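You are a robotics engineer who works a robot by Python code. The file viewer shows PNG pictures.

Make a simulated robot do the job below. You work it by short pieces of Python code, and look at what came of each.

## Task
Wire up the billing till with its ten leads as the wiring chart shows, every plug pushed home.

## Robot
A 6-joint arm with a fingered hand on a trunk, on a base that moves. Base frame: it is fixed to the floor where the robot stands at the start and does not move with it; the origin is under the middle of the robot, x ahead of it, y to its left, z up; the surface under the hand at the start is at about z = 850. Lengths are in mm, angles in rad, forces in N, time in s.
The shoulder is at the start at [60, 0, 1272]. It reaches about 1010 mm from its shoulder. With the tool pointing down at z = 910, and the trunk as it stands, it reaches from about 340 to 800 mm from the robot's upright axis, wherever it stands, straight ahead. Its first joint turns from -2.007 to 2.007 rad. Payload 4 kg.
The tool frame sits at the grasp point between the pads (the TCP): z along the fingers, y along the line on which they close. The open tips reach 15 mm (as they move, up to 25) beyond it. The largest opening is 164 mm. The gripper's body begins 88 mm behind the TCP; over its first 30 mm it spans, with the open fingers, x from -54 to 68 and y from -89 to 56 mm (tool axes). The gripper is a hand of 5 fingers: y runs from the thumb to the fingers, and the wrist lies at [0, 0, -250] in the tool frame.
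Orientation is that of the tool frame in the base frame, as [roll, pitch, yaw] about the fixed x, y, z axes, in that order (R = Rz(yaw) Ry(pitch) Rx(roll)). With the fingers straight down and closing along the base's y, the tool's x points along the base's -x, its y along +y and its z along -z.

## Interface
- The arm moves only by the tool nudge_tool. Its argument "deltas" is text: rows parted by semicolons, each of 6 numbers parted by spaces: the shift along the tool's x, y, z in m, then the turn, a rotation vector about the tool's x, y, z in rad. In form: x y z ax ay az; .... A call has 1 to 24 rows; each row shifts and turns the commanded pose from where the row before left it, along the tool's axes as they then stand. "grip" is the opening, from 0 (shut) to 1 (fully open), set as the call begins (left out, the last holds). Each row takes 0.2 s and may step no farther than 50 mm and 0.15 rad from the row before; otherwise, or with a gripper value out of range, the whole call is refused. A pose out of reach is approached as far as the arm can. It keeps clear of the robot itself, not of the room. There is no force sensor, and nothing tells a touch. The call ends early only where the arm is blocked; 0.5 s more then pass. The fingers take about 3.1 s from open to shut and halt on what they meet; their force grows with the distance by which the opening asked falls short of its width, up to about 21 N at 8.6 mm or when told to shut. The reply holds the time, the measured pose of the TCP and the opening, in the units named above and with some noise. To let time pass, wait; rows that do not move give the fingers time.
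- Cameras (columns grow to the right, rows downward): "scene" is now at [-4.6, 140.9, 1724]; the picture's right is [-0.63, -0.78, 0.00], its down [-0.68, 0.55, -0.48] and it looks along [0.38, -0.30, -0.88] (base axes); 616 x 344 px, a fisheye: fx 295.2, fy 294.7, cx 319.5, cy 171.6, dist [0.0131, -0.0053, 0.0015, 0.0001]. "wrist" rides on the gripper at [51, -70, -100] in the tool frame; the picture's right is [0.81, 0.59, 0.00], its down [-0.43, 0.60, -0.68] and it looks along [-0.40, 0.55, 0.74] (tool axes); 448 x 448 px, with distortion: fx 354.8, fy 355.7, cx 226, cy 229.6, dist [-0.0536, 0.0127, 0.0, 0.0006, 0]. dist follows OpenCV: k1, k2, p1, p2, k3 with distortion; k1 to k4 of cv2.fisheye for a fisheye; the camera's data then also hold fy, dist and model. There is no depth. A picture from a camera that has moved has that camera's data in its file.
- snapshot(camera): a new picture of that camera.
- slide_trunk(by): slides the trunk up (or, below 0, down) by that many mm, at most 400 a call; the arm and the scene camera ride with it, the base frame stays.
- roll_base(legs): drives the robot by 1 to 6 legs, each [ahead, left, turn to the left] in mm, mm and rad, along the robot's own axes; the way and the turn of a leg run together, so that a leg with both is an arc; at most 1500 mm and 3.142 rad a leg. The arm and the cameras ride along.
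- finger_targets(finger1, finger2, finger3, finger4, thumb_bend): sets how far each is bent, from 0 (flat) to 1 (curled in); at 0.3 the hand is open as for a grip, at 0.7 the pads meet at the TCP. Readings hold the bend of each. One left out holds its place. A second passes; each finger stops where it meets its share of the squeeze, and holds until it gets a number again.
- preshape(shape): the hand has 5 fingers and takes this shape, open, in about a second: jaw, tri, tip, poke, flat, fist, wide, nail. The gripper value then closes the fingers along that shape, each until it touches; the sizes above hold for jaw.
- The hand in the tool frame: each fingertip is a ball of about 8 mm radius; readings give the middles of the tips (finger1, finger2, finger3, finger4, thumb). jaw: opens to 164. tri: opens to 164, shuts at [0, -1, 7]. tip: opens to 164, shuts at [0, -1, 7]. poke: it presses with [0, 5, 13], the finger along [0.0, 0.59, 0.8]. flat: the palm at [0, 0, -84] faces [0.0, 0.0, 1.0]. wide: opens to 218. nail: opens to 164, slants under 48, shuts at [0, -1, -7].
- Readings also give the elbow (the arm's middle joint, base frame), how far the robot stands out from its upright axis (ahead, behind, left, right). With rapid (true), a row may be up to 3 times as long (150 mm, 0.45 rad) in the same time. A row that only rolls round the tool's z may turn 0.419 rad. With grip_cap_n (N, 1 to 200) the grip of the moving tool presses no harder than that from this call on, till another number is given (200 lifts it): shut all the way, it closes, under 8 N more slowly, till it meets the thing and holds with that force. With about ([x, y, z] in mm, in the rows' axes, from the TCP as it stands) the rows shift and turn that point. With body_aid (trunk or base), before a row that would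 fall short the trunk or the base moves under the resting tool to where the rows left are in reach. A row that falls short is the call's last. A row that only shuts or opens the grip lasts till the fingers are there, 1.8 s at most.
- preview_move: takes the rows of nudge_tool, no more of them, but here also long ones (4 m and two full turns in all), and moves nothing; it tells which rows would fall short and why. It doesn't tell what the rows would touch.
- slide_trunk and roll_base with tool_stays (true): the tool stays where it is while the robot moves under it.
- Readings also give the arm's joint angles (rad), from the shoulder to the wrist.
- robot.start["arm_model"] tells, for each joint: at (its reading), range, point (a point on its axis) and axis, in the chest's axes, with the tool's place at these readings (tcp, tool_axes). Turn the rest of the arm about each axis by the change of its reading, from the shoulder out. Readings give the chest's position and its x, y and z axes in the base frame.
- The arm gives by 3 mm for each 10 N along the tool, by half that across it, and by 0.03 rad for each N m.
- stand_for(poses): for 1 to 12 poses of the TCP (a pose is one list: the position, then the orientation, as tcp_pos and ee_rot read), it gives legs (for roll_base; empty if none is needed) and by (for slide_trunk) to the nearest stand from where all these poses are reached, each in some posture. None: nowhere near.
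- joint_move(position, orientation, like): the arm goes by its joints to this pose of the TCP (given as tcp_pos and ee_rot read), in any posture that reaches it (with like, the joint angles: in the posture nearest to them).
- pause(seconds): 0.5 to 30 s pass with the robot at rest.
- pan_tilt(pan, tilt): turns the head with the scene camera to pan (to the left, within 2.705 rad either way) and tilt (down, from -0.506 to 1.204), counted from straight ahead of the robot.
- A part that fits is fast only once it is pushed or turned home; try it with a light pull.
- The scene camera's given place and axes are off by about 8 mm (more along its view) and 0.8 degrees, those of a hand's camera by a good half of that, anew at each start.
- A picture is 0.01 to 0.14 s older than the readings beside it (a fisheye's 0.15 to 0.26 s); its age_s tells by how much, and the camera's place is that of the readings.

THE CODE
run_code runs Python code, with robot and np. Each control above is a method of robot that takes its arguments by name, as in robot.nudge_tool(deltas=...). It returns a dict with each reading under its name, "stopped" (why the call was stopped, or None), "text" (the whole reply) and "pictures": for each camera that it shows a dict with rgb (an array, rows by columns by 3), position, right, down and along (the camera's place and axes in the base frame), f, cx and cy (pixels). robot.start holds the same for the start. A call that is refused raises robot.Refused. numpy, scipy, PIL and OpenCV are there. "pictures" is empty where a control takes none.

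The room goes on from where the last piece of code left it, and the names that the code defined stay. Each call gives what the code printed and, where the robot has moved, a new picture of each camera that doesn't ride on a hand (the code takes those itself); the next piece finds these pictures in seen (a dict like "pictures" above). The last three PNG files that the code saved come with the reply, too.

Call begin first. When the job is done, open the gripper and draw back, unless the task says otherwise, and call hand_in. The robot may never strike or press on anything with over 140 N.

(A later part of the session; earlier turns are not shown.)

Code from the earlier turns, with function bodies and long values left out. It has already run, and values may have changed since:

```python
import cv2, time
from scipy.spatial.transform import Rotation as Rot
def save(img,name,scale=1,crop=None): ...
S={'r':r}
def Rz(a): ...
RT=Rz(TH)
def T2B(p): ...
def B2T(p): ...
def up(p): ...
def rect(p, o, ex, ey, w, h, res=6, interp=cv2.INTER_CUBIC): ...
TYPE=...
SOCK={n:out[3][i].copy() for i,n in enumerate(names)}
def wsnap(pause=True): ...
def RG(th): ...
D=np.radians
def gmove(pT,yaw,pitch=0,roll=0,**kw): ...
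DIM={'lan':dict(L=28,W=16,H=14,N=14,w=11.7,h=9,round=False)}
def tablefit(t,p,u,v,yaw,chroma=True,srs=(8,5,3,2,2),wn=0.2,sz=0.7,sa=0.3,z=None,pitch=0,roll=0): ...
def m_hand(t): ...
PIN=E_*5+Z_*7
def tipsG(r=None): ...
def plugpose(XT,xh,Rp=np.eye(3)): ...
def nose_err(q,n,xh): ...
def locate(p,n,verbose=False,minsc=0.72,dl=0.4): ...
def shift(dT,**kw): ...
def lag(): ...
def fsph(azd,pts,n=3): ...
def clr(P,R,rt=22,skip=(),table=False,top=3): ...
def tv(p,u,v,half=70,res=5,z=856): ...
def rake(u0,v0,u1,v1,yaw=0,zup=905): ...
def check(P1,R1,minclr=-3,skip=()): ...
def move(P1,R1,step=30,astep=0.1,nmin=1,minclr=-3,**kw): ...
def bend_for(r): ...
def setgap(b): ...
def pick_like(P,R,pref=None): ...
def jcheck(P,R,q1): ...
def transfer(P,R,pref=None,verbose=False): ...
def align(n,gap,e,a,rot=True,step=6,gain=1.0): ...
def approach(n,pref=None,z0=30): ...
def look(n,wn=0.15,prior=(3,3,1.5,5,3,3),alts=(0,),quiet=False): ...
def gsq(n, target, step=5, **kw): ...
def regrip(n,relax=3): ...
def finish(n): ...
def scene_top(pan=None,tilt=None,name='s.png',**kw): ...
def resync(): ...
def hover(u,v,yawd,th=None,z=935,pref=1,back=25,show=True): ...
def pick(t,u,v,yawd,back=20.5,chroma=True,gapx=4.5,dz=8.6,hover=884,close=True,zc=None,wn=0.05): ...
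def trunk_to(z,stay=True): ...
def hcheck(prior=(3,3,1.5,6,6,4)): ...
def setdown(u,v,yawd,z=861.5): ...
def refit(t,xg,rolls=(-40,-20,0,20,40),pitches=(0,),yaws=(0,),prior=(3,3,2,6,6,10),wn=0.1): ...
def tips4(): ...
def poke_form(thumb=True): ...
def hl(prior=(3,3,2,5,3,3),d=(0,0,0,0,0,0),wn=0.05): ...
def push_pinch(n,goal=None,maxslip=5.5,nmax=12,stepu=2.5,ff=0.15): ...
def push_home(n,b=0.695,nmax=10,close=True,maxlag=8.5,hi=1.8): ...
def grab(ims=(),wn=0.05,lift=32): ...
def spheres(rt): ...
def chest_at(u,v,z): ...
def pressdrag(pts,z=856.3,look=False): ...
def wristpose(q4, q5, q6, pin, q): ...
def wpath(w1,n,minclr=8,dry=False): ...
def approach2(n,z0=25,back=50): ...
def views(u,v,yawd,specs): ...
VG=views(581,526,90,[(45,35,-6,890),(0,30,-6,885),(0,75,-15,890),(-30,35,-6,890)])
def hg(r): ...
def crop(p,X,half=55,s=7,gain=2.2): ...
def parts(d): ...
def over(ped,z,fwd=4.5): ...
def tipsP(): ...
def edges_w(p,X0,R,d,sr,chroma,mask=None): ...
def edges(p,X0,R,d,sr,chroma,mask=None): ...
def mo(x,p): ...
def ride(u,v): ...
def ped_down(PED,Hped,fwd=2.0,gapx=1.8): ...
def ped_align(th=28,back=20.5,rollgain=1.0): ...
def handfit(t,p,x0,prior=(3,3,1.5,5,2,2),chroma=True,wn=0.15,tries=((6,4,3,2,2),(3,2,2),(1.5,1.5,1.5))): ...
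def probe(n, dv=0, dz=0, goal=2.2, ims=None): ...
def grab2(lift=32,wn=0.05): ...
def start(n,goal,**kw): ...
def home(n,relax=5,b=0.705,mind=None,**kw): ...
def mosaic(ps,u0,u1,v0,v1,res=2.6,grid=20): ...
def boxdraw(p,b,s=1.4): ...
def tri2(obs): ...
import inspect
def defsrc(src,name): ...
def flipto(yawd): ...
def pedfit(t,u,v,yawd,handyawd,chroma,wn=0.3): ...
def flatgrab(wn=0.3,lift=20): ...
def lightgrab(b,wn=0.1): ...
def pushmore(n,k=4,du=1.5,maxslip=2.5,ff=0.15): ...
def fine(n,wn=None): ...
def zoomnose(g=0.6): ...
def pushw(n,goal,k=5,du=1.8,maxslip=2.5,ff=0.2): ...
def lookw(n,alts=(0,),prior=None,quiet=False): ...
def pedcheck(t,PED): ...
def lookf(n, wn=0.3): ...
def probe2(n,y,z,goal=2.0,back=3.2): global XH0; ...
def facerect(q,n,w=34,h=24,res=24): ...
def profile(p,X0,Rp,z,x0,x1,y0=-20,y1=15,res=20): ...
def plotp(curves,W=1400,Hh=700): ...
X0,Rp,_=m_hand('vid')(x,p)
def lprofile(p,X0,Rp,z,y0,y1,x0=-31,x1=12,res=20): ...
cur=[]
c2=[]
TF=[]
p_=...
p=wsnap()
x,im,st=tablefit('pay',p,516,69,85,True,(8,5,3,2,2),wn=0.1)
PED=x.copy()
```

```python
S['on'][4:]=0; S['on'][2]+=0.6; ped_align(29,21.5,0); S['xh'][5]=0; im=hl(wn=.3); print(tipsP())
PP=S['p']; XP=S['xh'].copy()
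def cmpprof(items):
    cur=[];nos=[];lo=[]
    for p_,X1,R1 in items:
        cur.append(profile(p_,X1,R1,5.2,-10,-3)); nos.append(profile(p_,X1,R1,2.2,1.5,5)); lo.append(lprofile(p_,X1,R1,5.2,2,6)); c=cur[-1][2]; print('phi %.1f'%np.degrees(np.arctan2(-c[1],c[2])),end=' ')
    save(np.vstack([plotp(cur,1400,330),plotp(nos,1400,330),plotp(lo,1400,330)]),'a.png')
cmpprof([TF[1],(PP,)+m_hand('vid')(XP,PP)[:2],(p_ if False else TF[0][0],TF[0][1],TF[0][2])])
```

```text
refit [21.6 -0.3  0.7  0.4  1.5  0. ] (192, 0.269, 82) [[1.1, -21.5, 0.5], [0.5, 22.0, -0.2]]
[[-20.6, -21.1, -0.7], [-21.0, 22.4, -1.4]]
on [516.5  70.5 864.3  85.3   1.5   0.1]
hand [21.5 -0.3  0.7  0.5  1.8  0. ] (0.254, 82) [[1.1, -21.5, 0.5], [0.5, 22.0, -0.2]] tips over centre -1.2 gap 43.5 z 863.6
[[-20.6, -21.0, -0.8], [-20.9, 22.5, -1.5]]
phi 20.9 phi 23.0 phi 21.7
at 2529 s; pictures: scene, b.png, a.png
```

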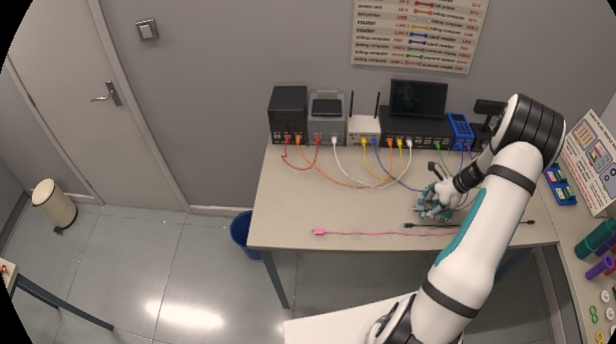

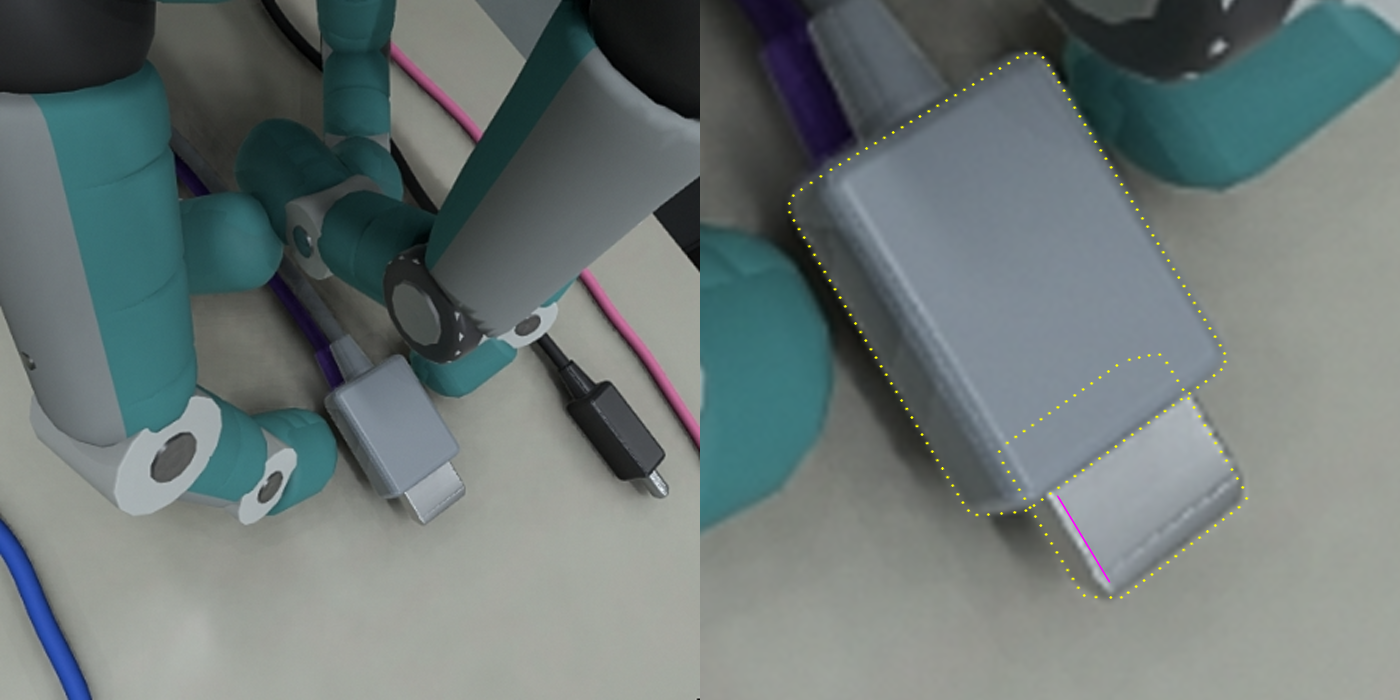

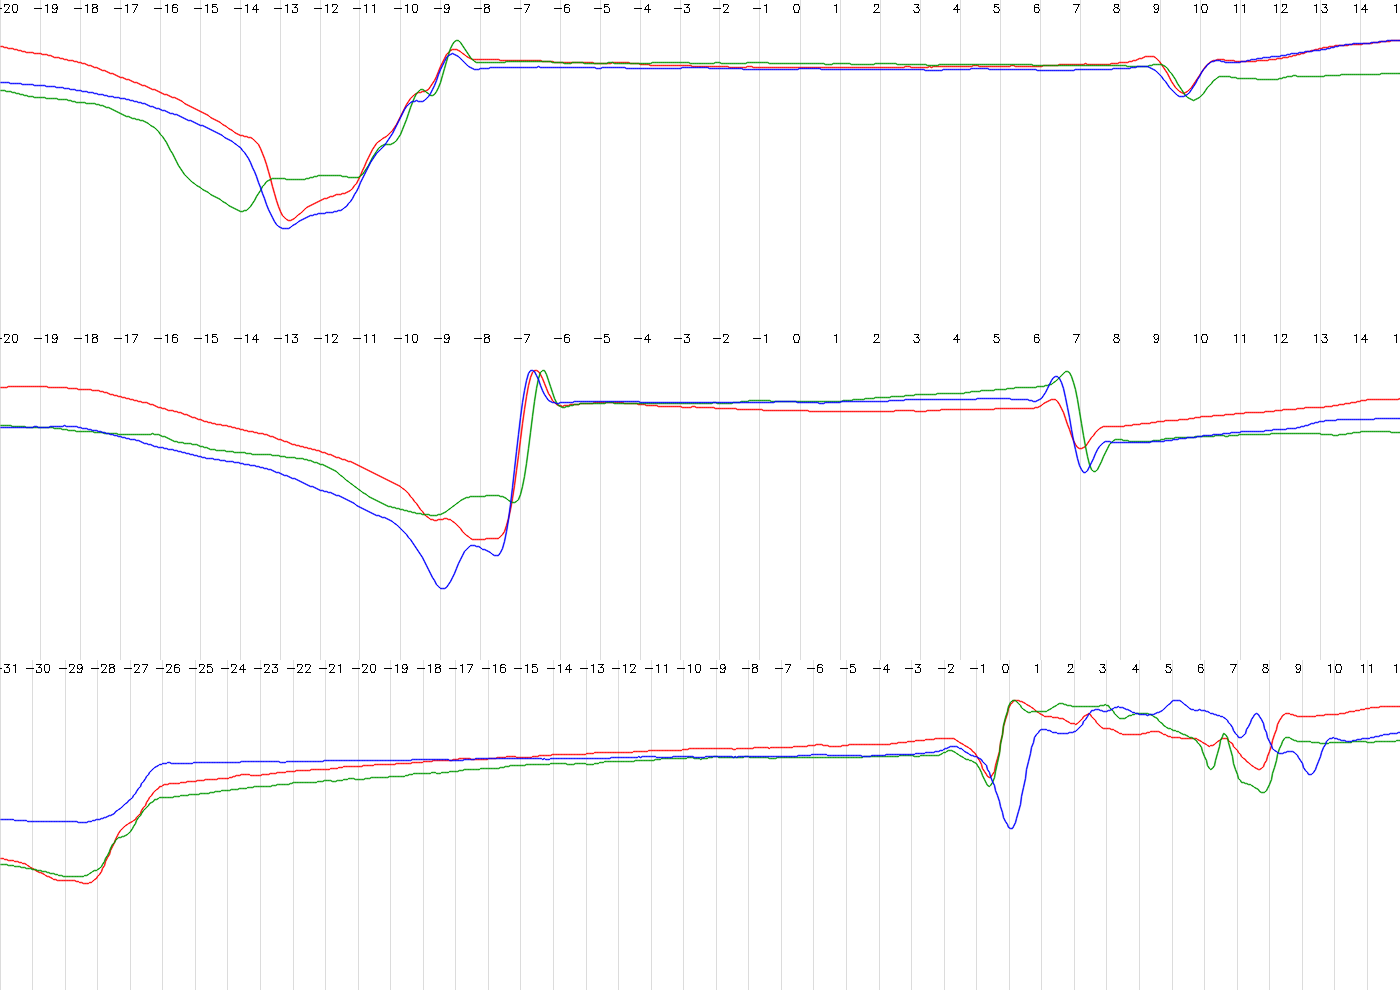

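```python
shift([0,-0.3,0.3],step=2); S['xh'][2]-=0.3
grab(wn=.3,lift=20); print(tipsP())
REFP=(PP,)+m_hand('vid')(XP,PP)[:2]
p=S['p']; cmpprof([REFP,(p,)+m_hand('vid')(S['xh'],p)[:2]])
```

```text
hand [19.6  1.3 -2.7  0.8  1.9  0. ] (0.208, 66) [[-1.6, -16.5, 1.5], [-1.8, 15.9, 2.0]] tips over centre 3.7 gap 32.4 z 863.6
hand [19.1 -0.6 -0.3 -0.6  4.1 -0. ] (0.213, 58) [[-1.6, -16.6, 0.0], [-1.8, 16.1, -0.1]] tips over centre -1.2 gap 32.7 z 889.2
[[-20.5, -16.3, -1.1], [-21.0, 16.4, -1.3]]
phi 23.0 phi 23.0
at 2536 s; pictures: scene, b.png, a.png
```

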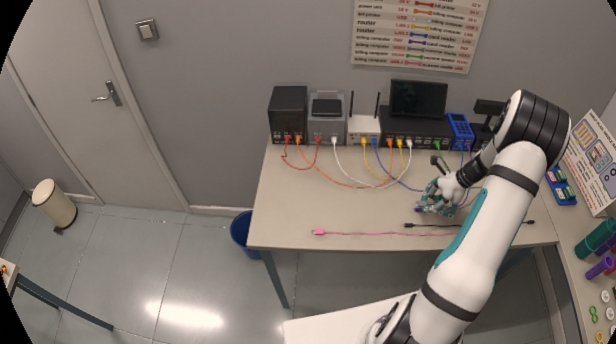

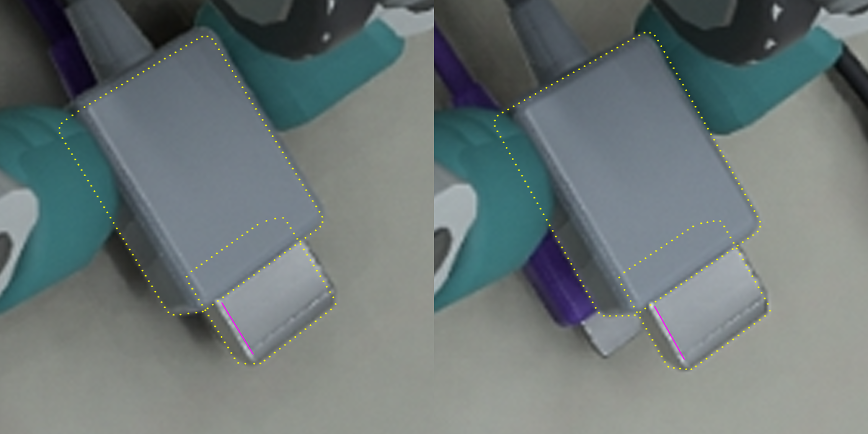

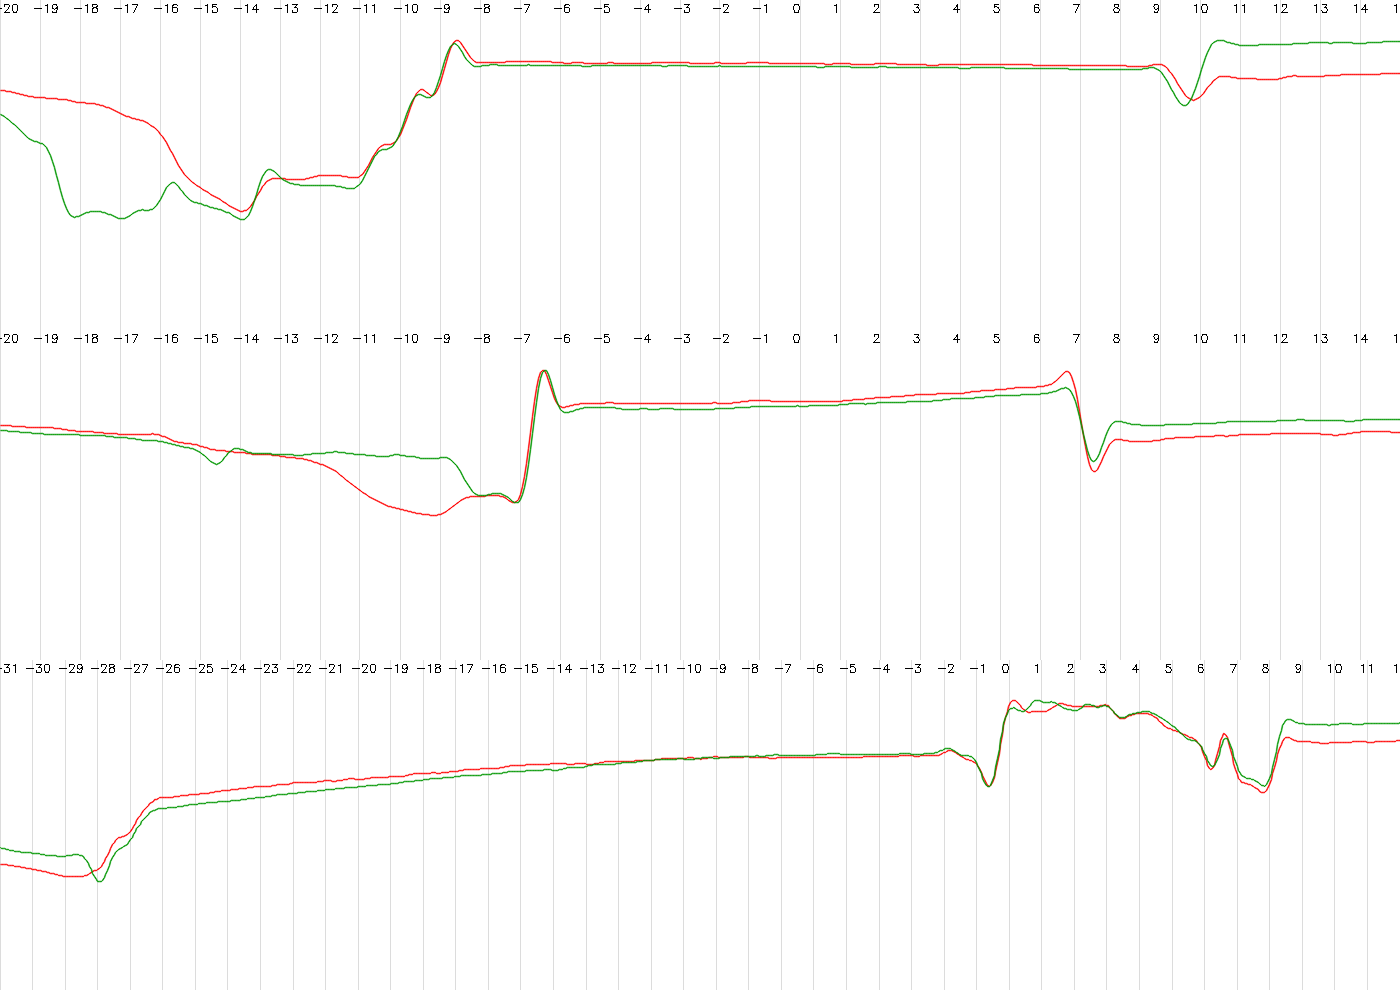

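```python
XG=S['xh'].copy(); REFH=(p,)+m_hand('vid')(XG,p)[:2]
gmove([560,55,915],D(70),step=12); gmove([630,45,925],D(40),step=15); gmove([680,10,925],D(15),step=15); gmove([710,-18,922],D(2),step=15)
trunk_to(1060); resync()
im=hl(wn=0.3); xh=S['xh'].copy(); xh[4]-=2
move(*plugpose(SOCK['CVID']+[-9.1-20,0,0],xh),step=12,astep=0.05)
e,a=look('CVID',0.3); align('CVID',8,e,a,False); e,a=look('CVID',0.3); p=S['p']
cmpprof([REFH,(p,)+m_hand('vid')(XG,p)[:2],(p,)+m_hand('vid')(S['xh'],p)[:2]]); save(S['im'],'b.png')
```

```text
hand [18.9 -0.7  0.5  0.2  5.2  0. ] (0.187, 70) [[-1.6, -16.6, 0.0], [-1.8, 16.1, -0.1]] tips over centre -2.4 gap 32.7 z 921.7
hand [18.8 -0.8  0.6 -0.2  5.7  0. ] (0.199, 60) loc ([0.4, 1.6, 0.2], 12, 0.14) NOSE [-19.8  -0.1  -1.7] [-0.3  2.7  0.1] lag [-0.2 -0.1  1.3] tips [-1.7 -0.2 -0. ]
hand [18.8 -0.9  1.2 -0.4  5.1  0. ] (0.19, 62) loc ([0.4, 1.9, 0.2], 12, 0.13) NOSE [-9.   0.1  0.9] [-0.5  2.2 -0. ] lag [ 0.7 -0.4  1. ] tips [-1.7 -0.2 -0. ]
phi 23.0 phi 23.0 phi 23.1
at 2548 s; pictures: scene, a.png, b.png
```

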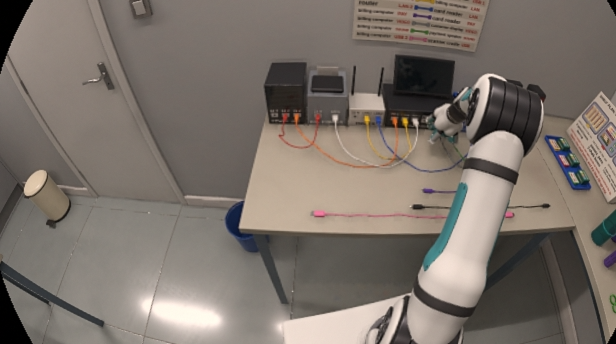

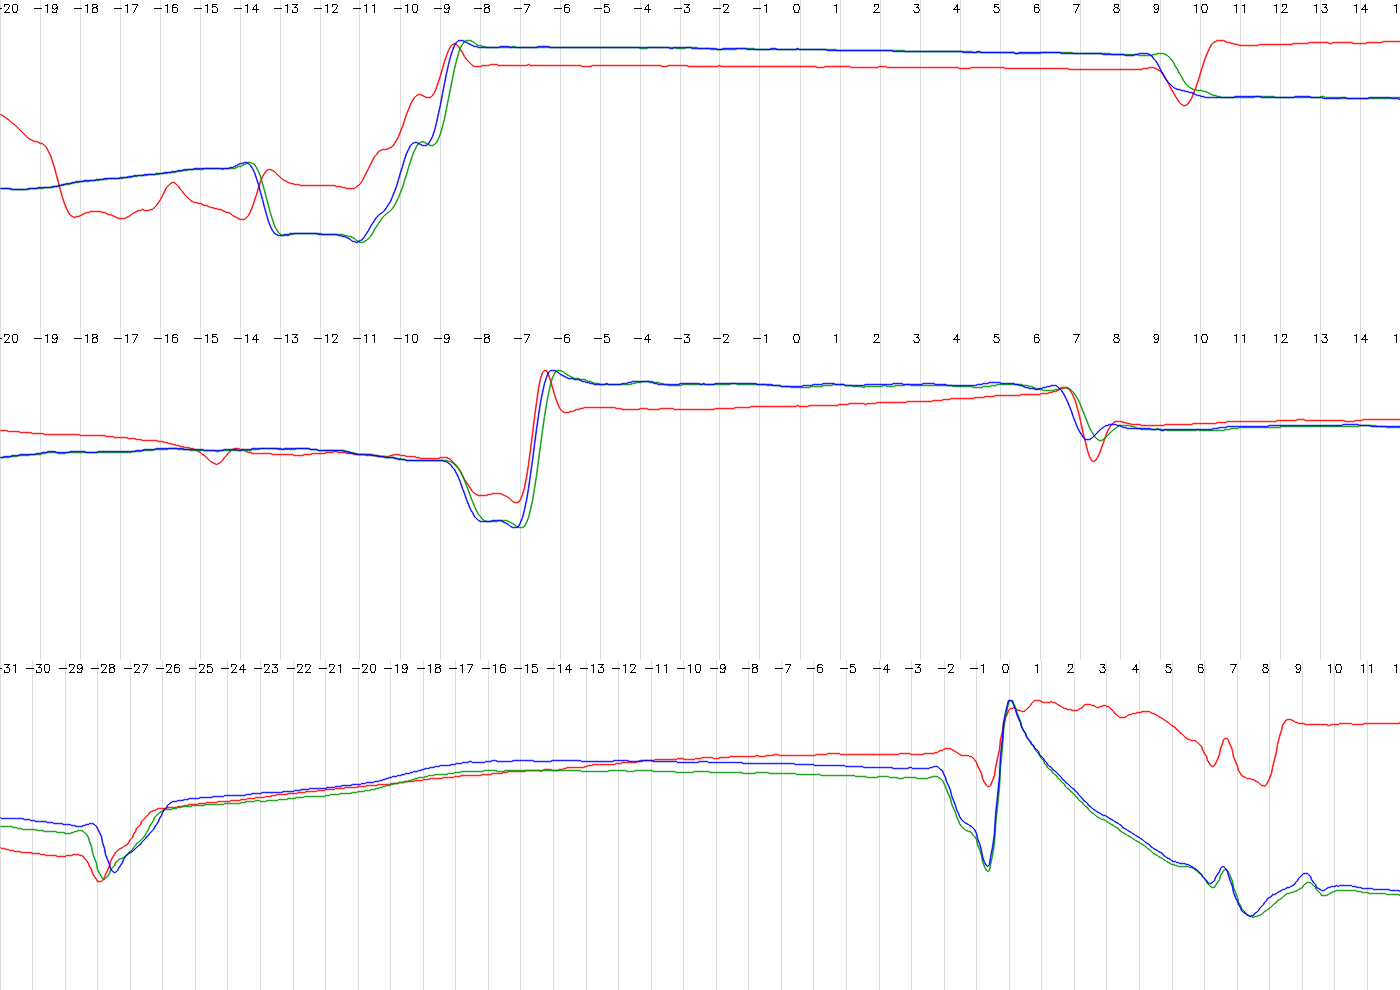

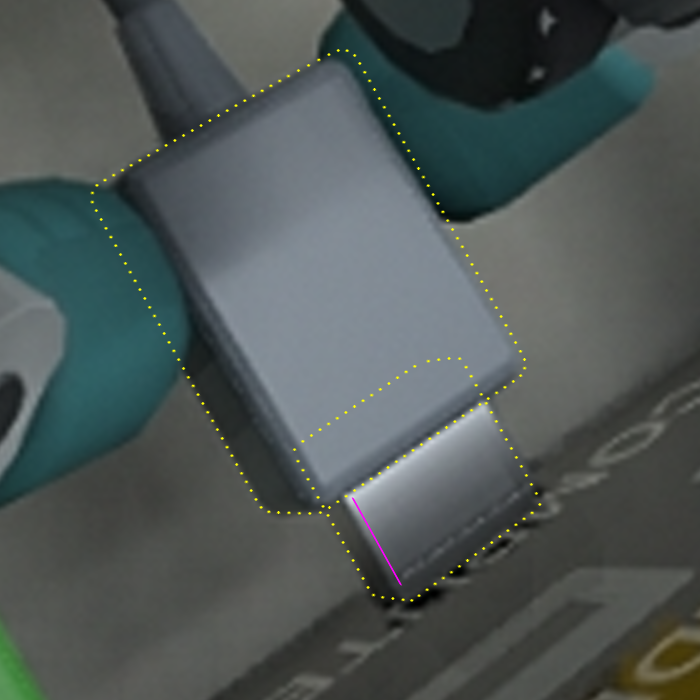

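```python
XH0=XG+[-0.1,0.3,-0.25,0.3,0,0]
def lookz(n):
    p=wsnap(); q,inf=locate(p,n); e,a=nose_err(q,n,XH0); S['p'],S['q'],S['inf'],S['e'],S['a']=p,q,inf,e,a
    print('frozen NOSE',e.round(1),a.round(1),'loc',inf and (inf[0],inf[3]),'lag',lag()[0]); return e,a
e,a=lookz('CVID')
shift([-3.0-e[0],-0.2-e[1],0.1-e[2]],step=3,minclr=-8); e,a=lookz('CVID')
for tgt in (-1.6,-0.6):
    shift([tgt-e[0],(-0.2-e[1])*0.8,(0.1-e[2])*0.8],step=2,minclr=-8); e,a=lookz('CVID')
```

```text
frozen NOSE [-8.7  0.9 -0.7] [-0.4  1.2 -0.1] loc ([0.4, 1.9, 0.2], 12) lag [ 0.7 -0.4  1. ]
frozen NOSE [-2.2  0.5 -0.2] [-0.4  1.1 -0. ] loc ([0.9, 0.9, -0.3], 10) lag [-0.1 -1.1  1.4]
frozen NOSE [-2.2 -0.2  0.2] [-0.4  1.1 -0. ] loc ([0.3, 1.0, -0.7], 10) lag [ 0.5 -1.   1.2]
frozen NOSE [-0.5 -0.5 -0.2] [-0.3  1.   0.1] loc ([0.4, 1.4, -0.0], 8) lag [ 0.4 -0.7  1.6]
at 2552 s; pictures: scene
```

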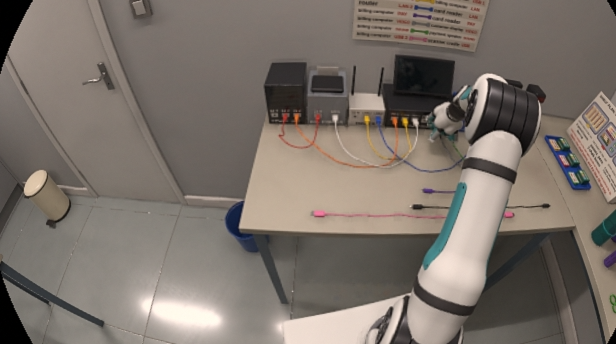

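```python
shift([3.0,0.1,0.3],step=1.5,minclr=-8); lookz('CVID'); e,a=lookf('CVID',0.001)
save(np.hstack([zoomnose(),cv2.resize(S['im'],(800,800))]),'a.png',0.8)
```

```text
frozen NOSE [ 2.5 -0.1  1.3] [-0.4  1.1  0.1] loc ([0.5, 1.2, -0.0], 8) lag [ 0.5 -1.   0.3]
hand [18.9 -0.7 -0.6  0.3  4.2 -0. ] (0.25, 45) loc ([0.5, 1.3, -0.0], 9) NOSE [ 2.3 -0.5  1.3] [0.2 1.1 0. ] lag [ 0.5 -1.   0.4] tips [-2.5 -0.  -0.2]
at 2554 s; pictures: scene, a.png
```

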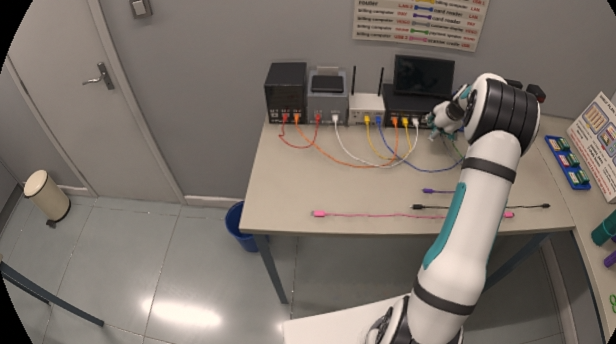

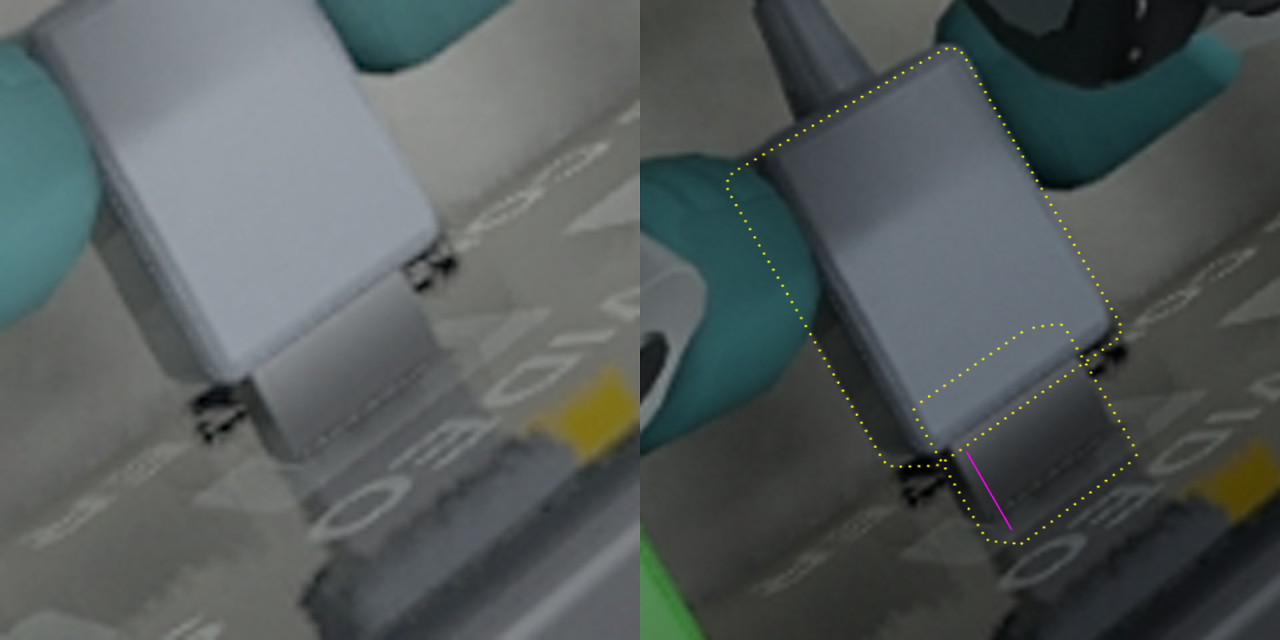

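```python
shift([1.5,0,-0.7],step=1.5,minclr=-8); S['depth']=1.8; S['sroll']=0; e,a=lookw('CVID',alts=(0,-0.8,0.8)); z1=zoomnose()
if e[0]>1.3: pushw('CVID',4.0,k=5,du=1.7,maxslip=2.8)
save(np.hstack([z1,zoomnose()]),'a.png',0.8)
```

```text
hand [17.  -0.3 -1.1  0.5  6.2  0. ] (0.194, 56) loc ([0.6, 0.6, 0.1], 8, 0.13) NOSE [ 1.8 -0.1 -0.4] [ 0.4  3.1 -0. ] lag [ 0.6 -0.9  0.4] tips [-3.2 -0.2 -0.1] 31.8
hand [16.3 -0.4 -0.4 -0.2  4.1  0.1] (0.232, 49) loc ([0.3, 1.1, -0.3], 8, 0.12) NOSE [2.4 0.  0.1] [-0.3  1.   0. ] lag [ 1.1 -1.2  0.2] tips [-4.   0.6 -0.2] 33.1
   rel 20.3 [[-21.2, -15.6, -1.0], [-19.4, 17.5, -1.4]]
hand [15.4 -0.2 -0.6 -0.4  4.6  0. ] (0.242, 51) loc ([0.9, 0.9, -0.7], 8, 0.14) NOSE [ 2.6 -0.   0. ] [-0.5  1.5  0. ] lag [ 1.6 -1.  -0. ] tips [-5.2  1.2 -0.4] 31.9
   rel 20.6 [[-20.5, -14.7, -1.2], [-20.6, 17.2, -1.7]]
hand [14.3 -0.5  0.8 -1.2  1.5 -0. ] (0.173, 59) loc ([0.1, 0.8, -0.2], 8, 0.14) NOSE [ 2.9 -0.2  0.4] [-1.3 -1.5  0.1] lag [ 1.9 -1.5  1.2] tips [-5.9  1.4 -1.2] 31.6
   rel 20.2 [[-20.6, -14.3, -3.1], [-19.8, 17.3, -1.9]]
hand [13.3 -0.3  0.4 -1.2  1.7 -0.1] (0.155, 59) loc ([0.2, 1.4, 0.0], 7, 0.14) NOSE [ 2.9 -0.1  0.3] [-1.4 -1.2  0.1] lag [ 2.6 -1.7  1.5] tips [-7.   0.9 -0.6] 32.2
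   rel 20.3 [[-20.4, -15.4, -1.5], [-20.3, 16.8, -1.8]]
hand [12.1  0.  -0.3 -1.3  2.4 -0.1] (0.18, 59) loc ([-0.0, 1.5, 0.0], 6, 0.11) NOSE [ 2.9 -0.1  0.2] [-1.5 -0.5  0.1] lag [ 3.1 -1.8  1.3] tips [-7.6  0.9 -1.3] 32.0
   rel 19.7 [[-20.2, -15.6, -1.9], [-19.1, 16.4, -1.7]]
at 2560 s; pictures: scene, b.png, a.png
```

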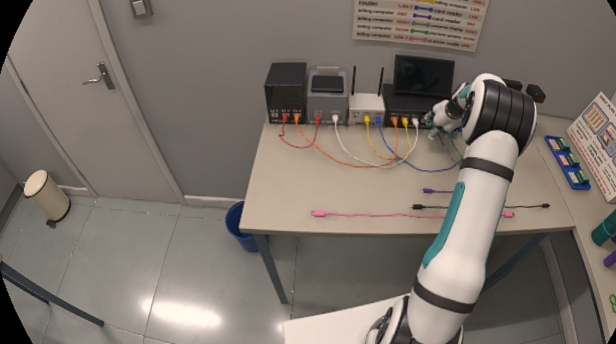

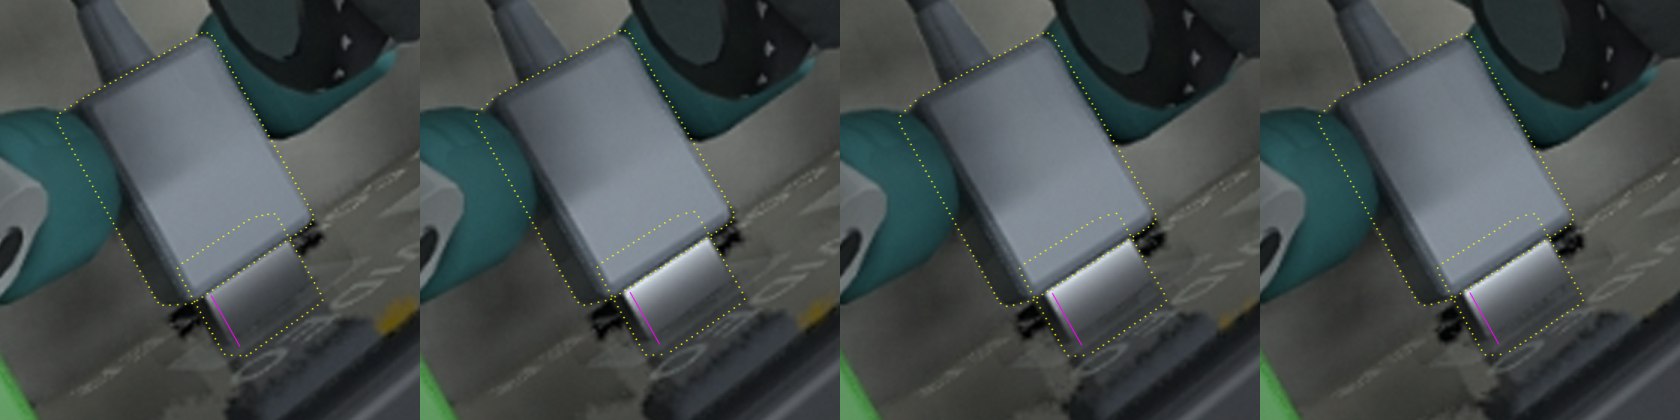

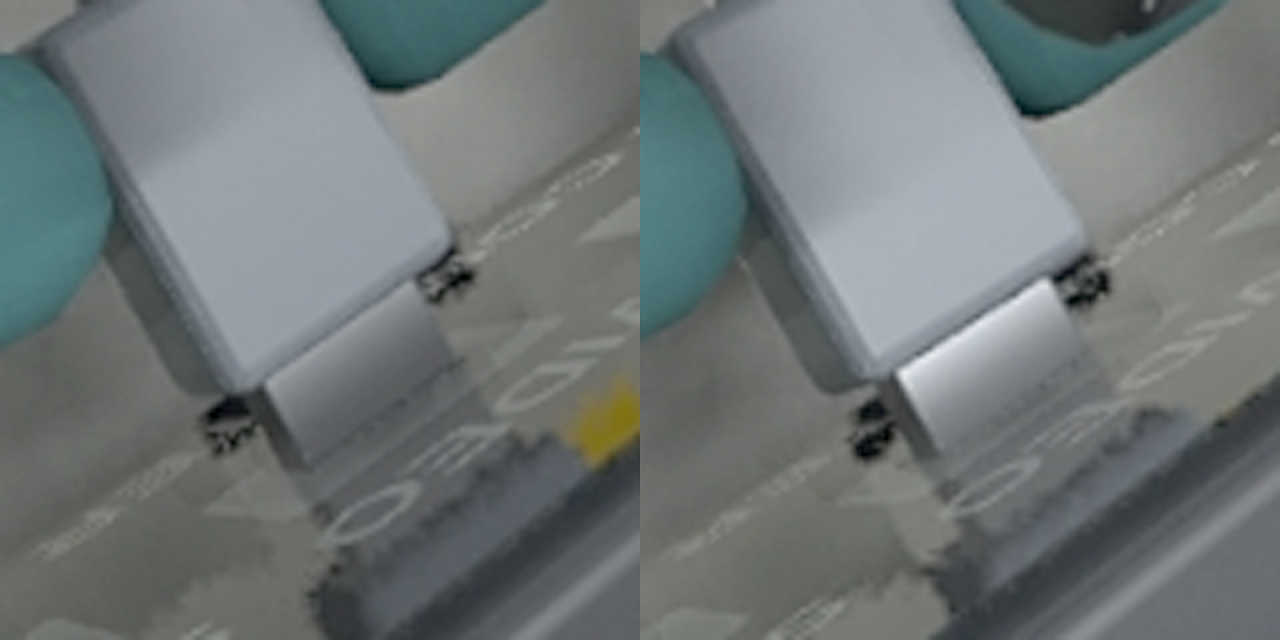

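```python
ims=[]
for d in ([0.2,-0.8,1.2],[0.6,-0.4,0.6],[0.8,0,0]):
    shift(d,step=1.5,minclr=-9); e,a=lookw('CVID',alts=(0,1.3)); ims.append(S['im']); print('   ',tipsP())
    if e[0]>4: break
save(np.hstack(ims),'b.png',0.7); save(up(S['p']),'a.png',1.5)
```

```text
hand [11.9  0.4 -1.  -0.9  3.9 -0.2] (0.199, 61) loc ([0.1, 0.5, 0.1], 6, 0.11) NOSE [3. 0. 0.] [-1.  1.  0.] lag [ 3.  -2.3  1.7] tips [-8.   1.2 -1.3] 31.4
    [[-20.7, -15.2, -1.9], [-18.8, 16.2, -1.5]]
hand [11.9  0.4 -0.9 -0.8  3.9 -0.2] (0.178, 60) loc ([0.1, 0.4, 0.1], 6, 0.1) NOSE [ 3.  -0.   0.1] [-1.   1.1  0. ] lag [ 3.6 -2.7  2.3] tips [-8.   1.2 -1.3] 31.4
    [[-20.7, -15.2, -2.0], [-18.8, 16.2, -1.5]]
hand [11.2  0.5 -1.2 -1.   4.4 -0.3] (0.187, 59) loc ([-0.4, 1.8, -1.2], 5, 0.09) NOSE [ 3.1 -0.  -0. ] [-1.2  1.6  0.1] lag [ 3.7 -2.5  2. ] tips [-9.1  2.1 -2. ] 32.6
    [[-20.6, -15.1, -1.8], [-19.8, 17.5, -2.9]]
at 2562 s; pictures: scene, b.png, a.png
```

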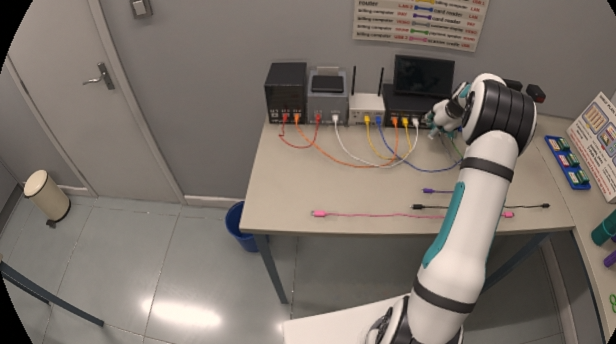

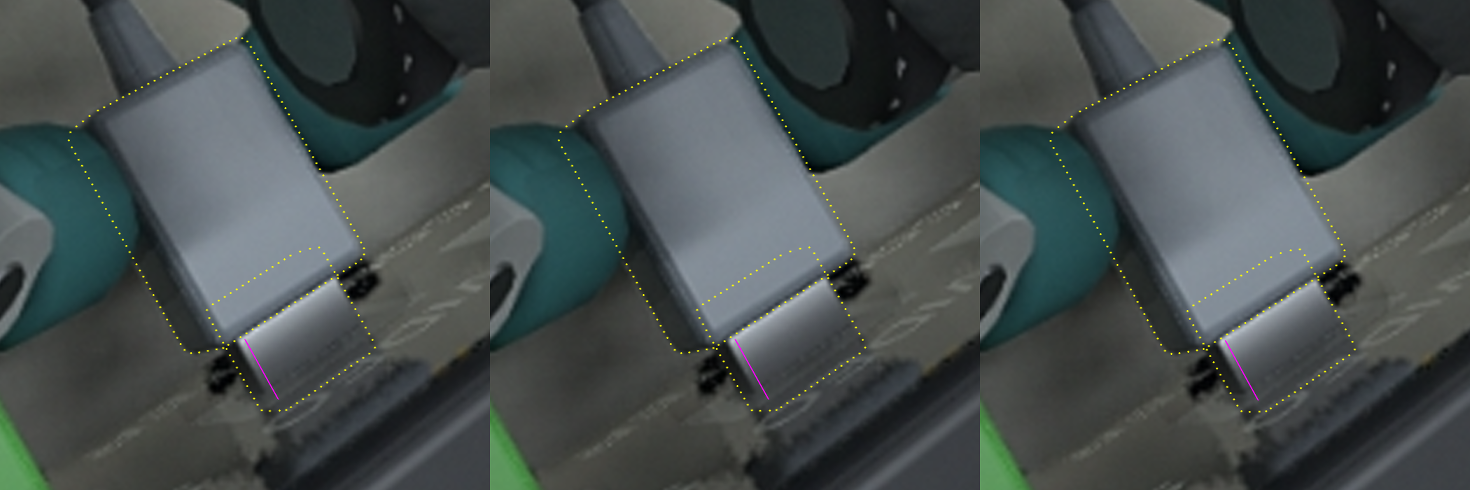

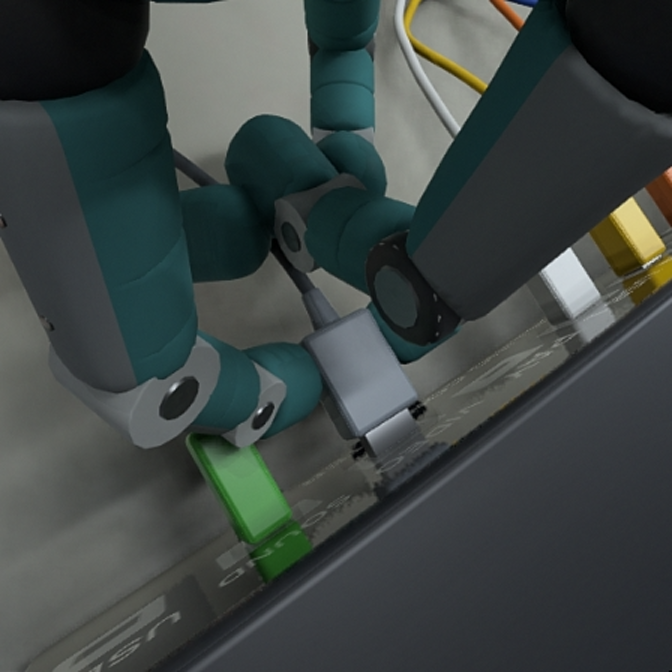

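```python
n='CVID'; S['depth']=3.1; S['sroll']=0
shift([-7.5,1.2,-0.8],step=2,minclr=-9); e,a=lookw(n); ims=[S['im']]
hg(10.4+8+0.3); e,a=lookw(n); ims.append(S['im'])
save(np.hstack(ims),'b.png',0.7); save(up(S['p']),'a.png',1.5)
```

```text
hand [15.8 -0.2 -1.   0.1  4.5 -0. ] (0.235, 50) loc ([1.0, 1.1, -0.1], 8, 0.13) NOSE [3.2 0.1 0.1] [ 0.   1.5 -0. ] lag [ 0.6 -2.1  1.6] tips [-4.3  0.1 -0.6] 32.6
hand [15.2 -0.2 -2.5  0.2  3.2  0.2] (0.276, 47) loc ([0.5, 1.3, -0.5], 8, 0.17) NOSE [3.5 0.1 0.3] [ 0.2  0.  -0. ] lag [-0.2 -2.   0.1] tips [-3.6  1.  -0.4] 39.6
at 2566 s; pictures: scene, b.png, a.png
```

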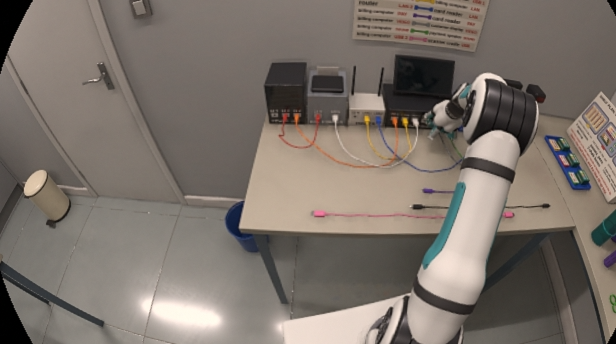

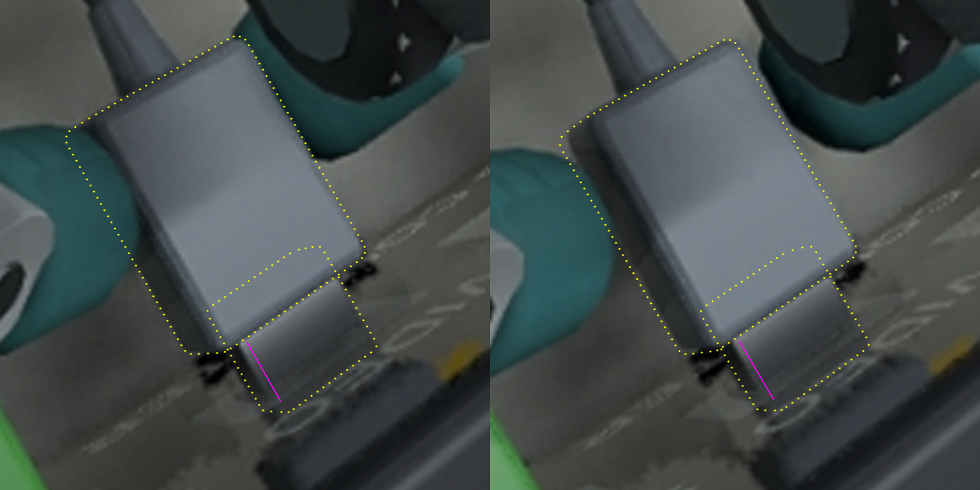

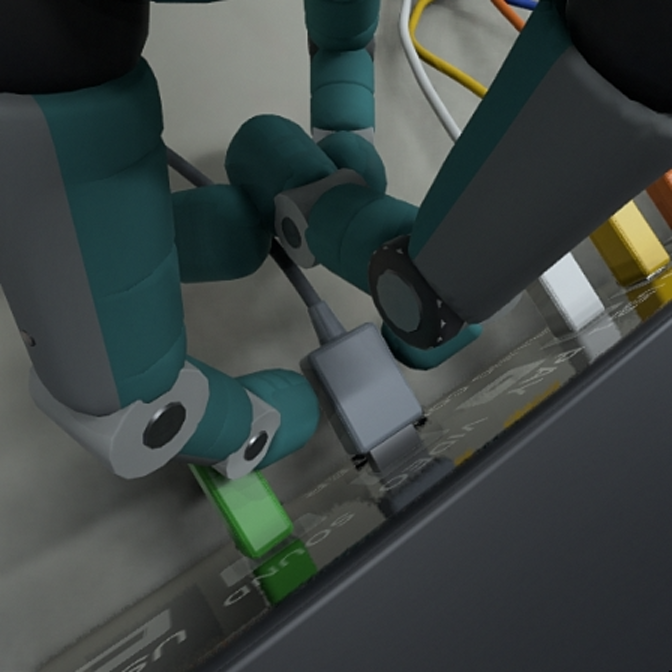

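```python
n='CVID'; d=DIM['vid']; N=d['N']
shift([-9,0.5,2],step=3,minclr=-9); e,a=lookw(n,(0,-1,1)); ims=[S['im']]
tg=lambda:SOCK[n]+[S['depth']-N-d['L']-9.5,0,0.3]
gsq(n,tg(),minclr=-9); e,a=lookw(n); ims.append(S['im'])
err=tg()-B2T(S['q']['P']+S['q']['R']@PIN)
if np.abs(err[1:]).max()>0.7: shift(err*[0.5,1,1],step=2,minclr=-9); e,a=lookw(n)
save(np.hstack(ims),'a.png',0.6)
defsrc(inspect.getsource(push_home).replace("(0,2.5,5) if not home","kw.get('alts',(0,2.5,5)) if not home").replace("hi=1.8)","hi=1.8,**kw)"),'push_home')
if e[0]>2.5: print(push_home(n,b=0.695,alts=(0,1.2),nmax=4))
```

```text
hand [25.3  0.3 -4.7 -2.3  1.2  0. ] (0.228, 72) loc ([0.4, 1.0, -0.4], 9, 0.14) NOSE [ 3.9 -0.2  0.2] [-2.3 -1.9  0.1] lag [ 0.6 -1.   0.8] tips [1.1 0.3 0.9] 37.7
hand [37.   0.5 -0.6 -1.   0.2  0.2] (0.224, 99) loc ([1.1, 1.8, -0.8], 9, 0.16) NOSE [ 3.1  0.1 -0.1] [-1.1  0.1 -0. ] lag [ 1.2 -0.8  0.6] tips [1.1 0.3 0.9] 37.7
hand [37.3  0.3 -0.6  0.2 -1.4  0.1] (0.225, 95) loc ([0.9, 1.7, -0.6], 8, 0.18) NOSE [ 3.1 -0.   0.2] [ 0.1 -1.5 -0. ] lag [ 1.5 -0.8  0.7] tips [-1.4  0.2 -1.2] 18.3
hand [33.9  0.6  0.7  0.1 -0.6  0.1] (0.203, 83) loc ([1.1, 0.6, -0.2], 9, 0.15) NOSE [4.  0.1 0.1] [ 0.1 -0.4 -0. ] lag [ 2.1 -0.6  1.8] tips [-1.   0.5 -0.8] 19.9
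hand [31.2 -0.1 -0.5  0.   0.4  0.1] (0.188, 87) loc ([0.6, 1.3, -0.5], 8, 0.16) NOSE [ 5.1  0.2 -0.1] [ 0.   0.5 -0. ] lag [ 1.4 -1.4  1.2] tips [-3.5 -0.9 -1.5] 19.5
hand [31.2 -1.5  0.   0.  -3.4  0. ] (0.299, 27) loc ([0.0, 2.0, -0.7], 8, 0.14) NOSE [ 6.2 -1.   0.5] [ 0.1 -3.1  0. ] lag [ 3.3 -1.6  1.7] tips [-3.9 -3.8 -1.4] 20.0
0
at 2576 s; pictures: scene, a.png, b.png
```

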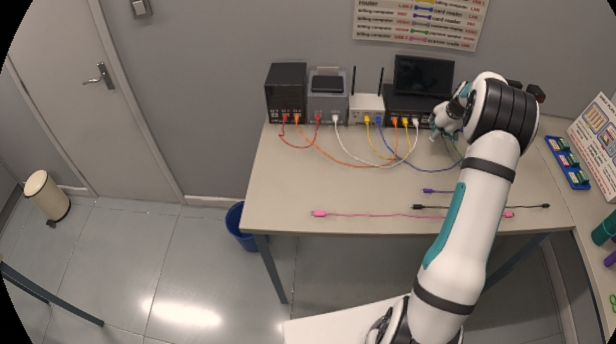

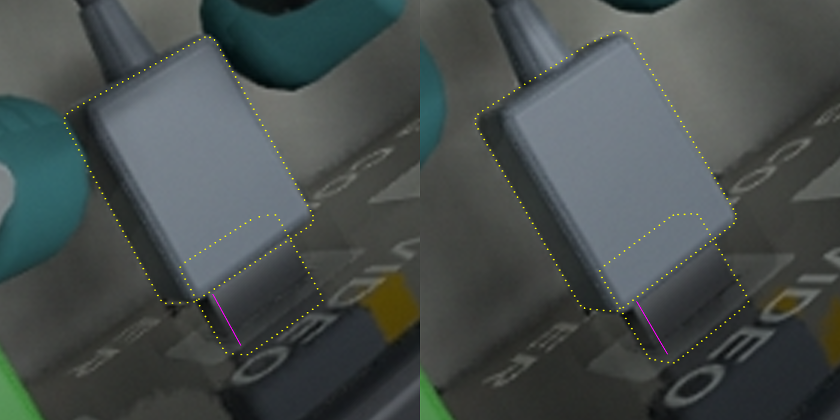

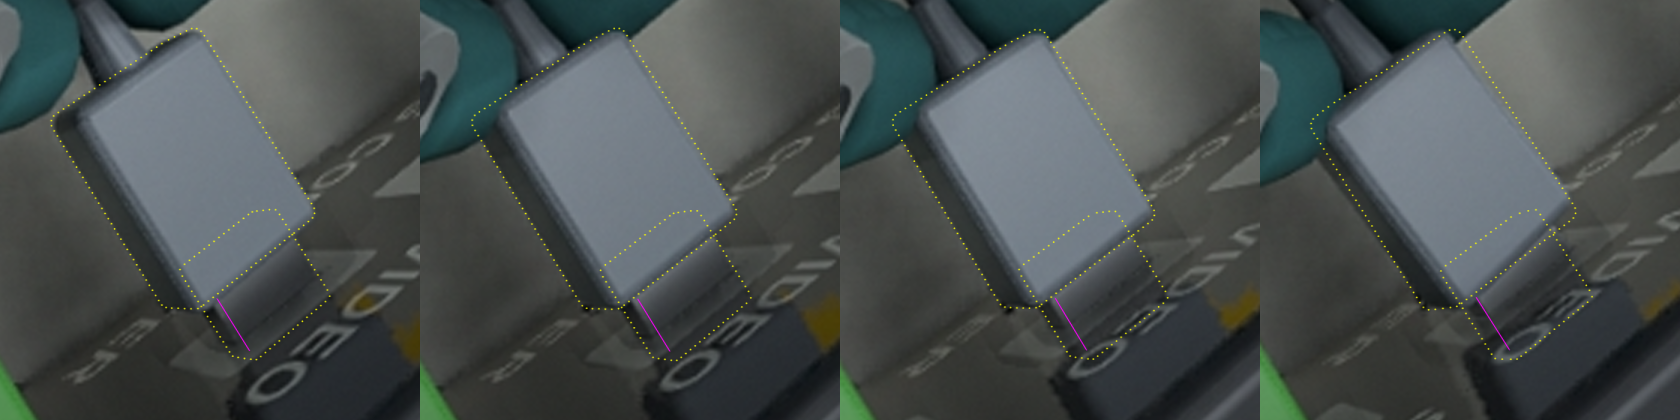

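```python
def lookw2(n,alts=(0,),yaws=(0,),prior=(2,0.6,0.35,3,3,2)):
    t=TYPE[n]; N=DIM[t]['N']; p=wsnap(); q,inf=locate(p,n); G=q['R']@RG(S['th']).T; best=None
    for dx in alts:
      for yw in yaws:
        dp=min(S['depth']+dx,N); Rp=RT@Rz(D(yw)); X0=T2B(SOCK[n]+[dp/2,0,0])-Rp[:,0]*(N-dp/2)
        x0=np.r_[G.T@(X0-q['P']-q['R']@PIN),np.degrees(Rot.from_matrix(G.T@Rp).as_euler('ZYX'))]
        o=handfit(t,p,x0,prior,S.get('chroma',True),0.001,tries=((4,3,2,2),(2,1.5,1.5)))
        if best is None or o[2][2]>best[2][2]: best=o
    S['xh'],im,st=best; e,a=nose_err(q,n,S['xh']); S['p'],S['q'],S['im'],S['st'],S['inf'],S['e'],S['a']=p,q,im,st,inf,e,a; S['depth']=e[0]
    print('hand',S['xh'].round(1),st[1:],'loc',inf and (inf[0],inf[3],inf[4]),'NOSE',e.round(1),a.round(1),'lag',lag()[0],'tips',tipsG().mean(0).round(1),round(np.diff(tipsG()[:,1])[0],1)); return e,a
S['depth']=5.3; e,a=lookw2(n,(0,),(0,4,8)); ims=[S['im']]
shift([0,2.2,0],step=2,minclr=-9); e,a=lookw2(n,(0,3.5),(0,4)); ims.append(S['im'])
save(np.hstack(ims),'b.png',0.7)
```

```text
hand [29.8 -0.8 -0.2  7.3  1.3 -0. ] (0.216, 81) loc ([0.1, 1.9, -0.7], 8, 0.15) NOSE [ 4.8  0.7 -0.3] [ 7.3  1.5 -0. ] lag [ 3.2 -1.3  1.5] tips [-3.5 -4.2 -1.2] 20.8
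hand [30.8  0.  -0.3 -5.1  3.   0.1] (0.176, 83) loc ([-0.4, 1.2, -0.6], 7, 0.14) NOSE [ 5.3  0.5 -0.6] [-5.2  3.2 -0. ] lag [ 3.7 -0.2  1.4] tips [-2.8  3.1 -1.6] 20.1
at 2578 s; pictures: scene, b.png
```

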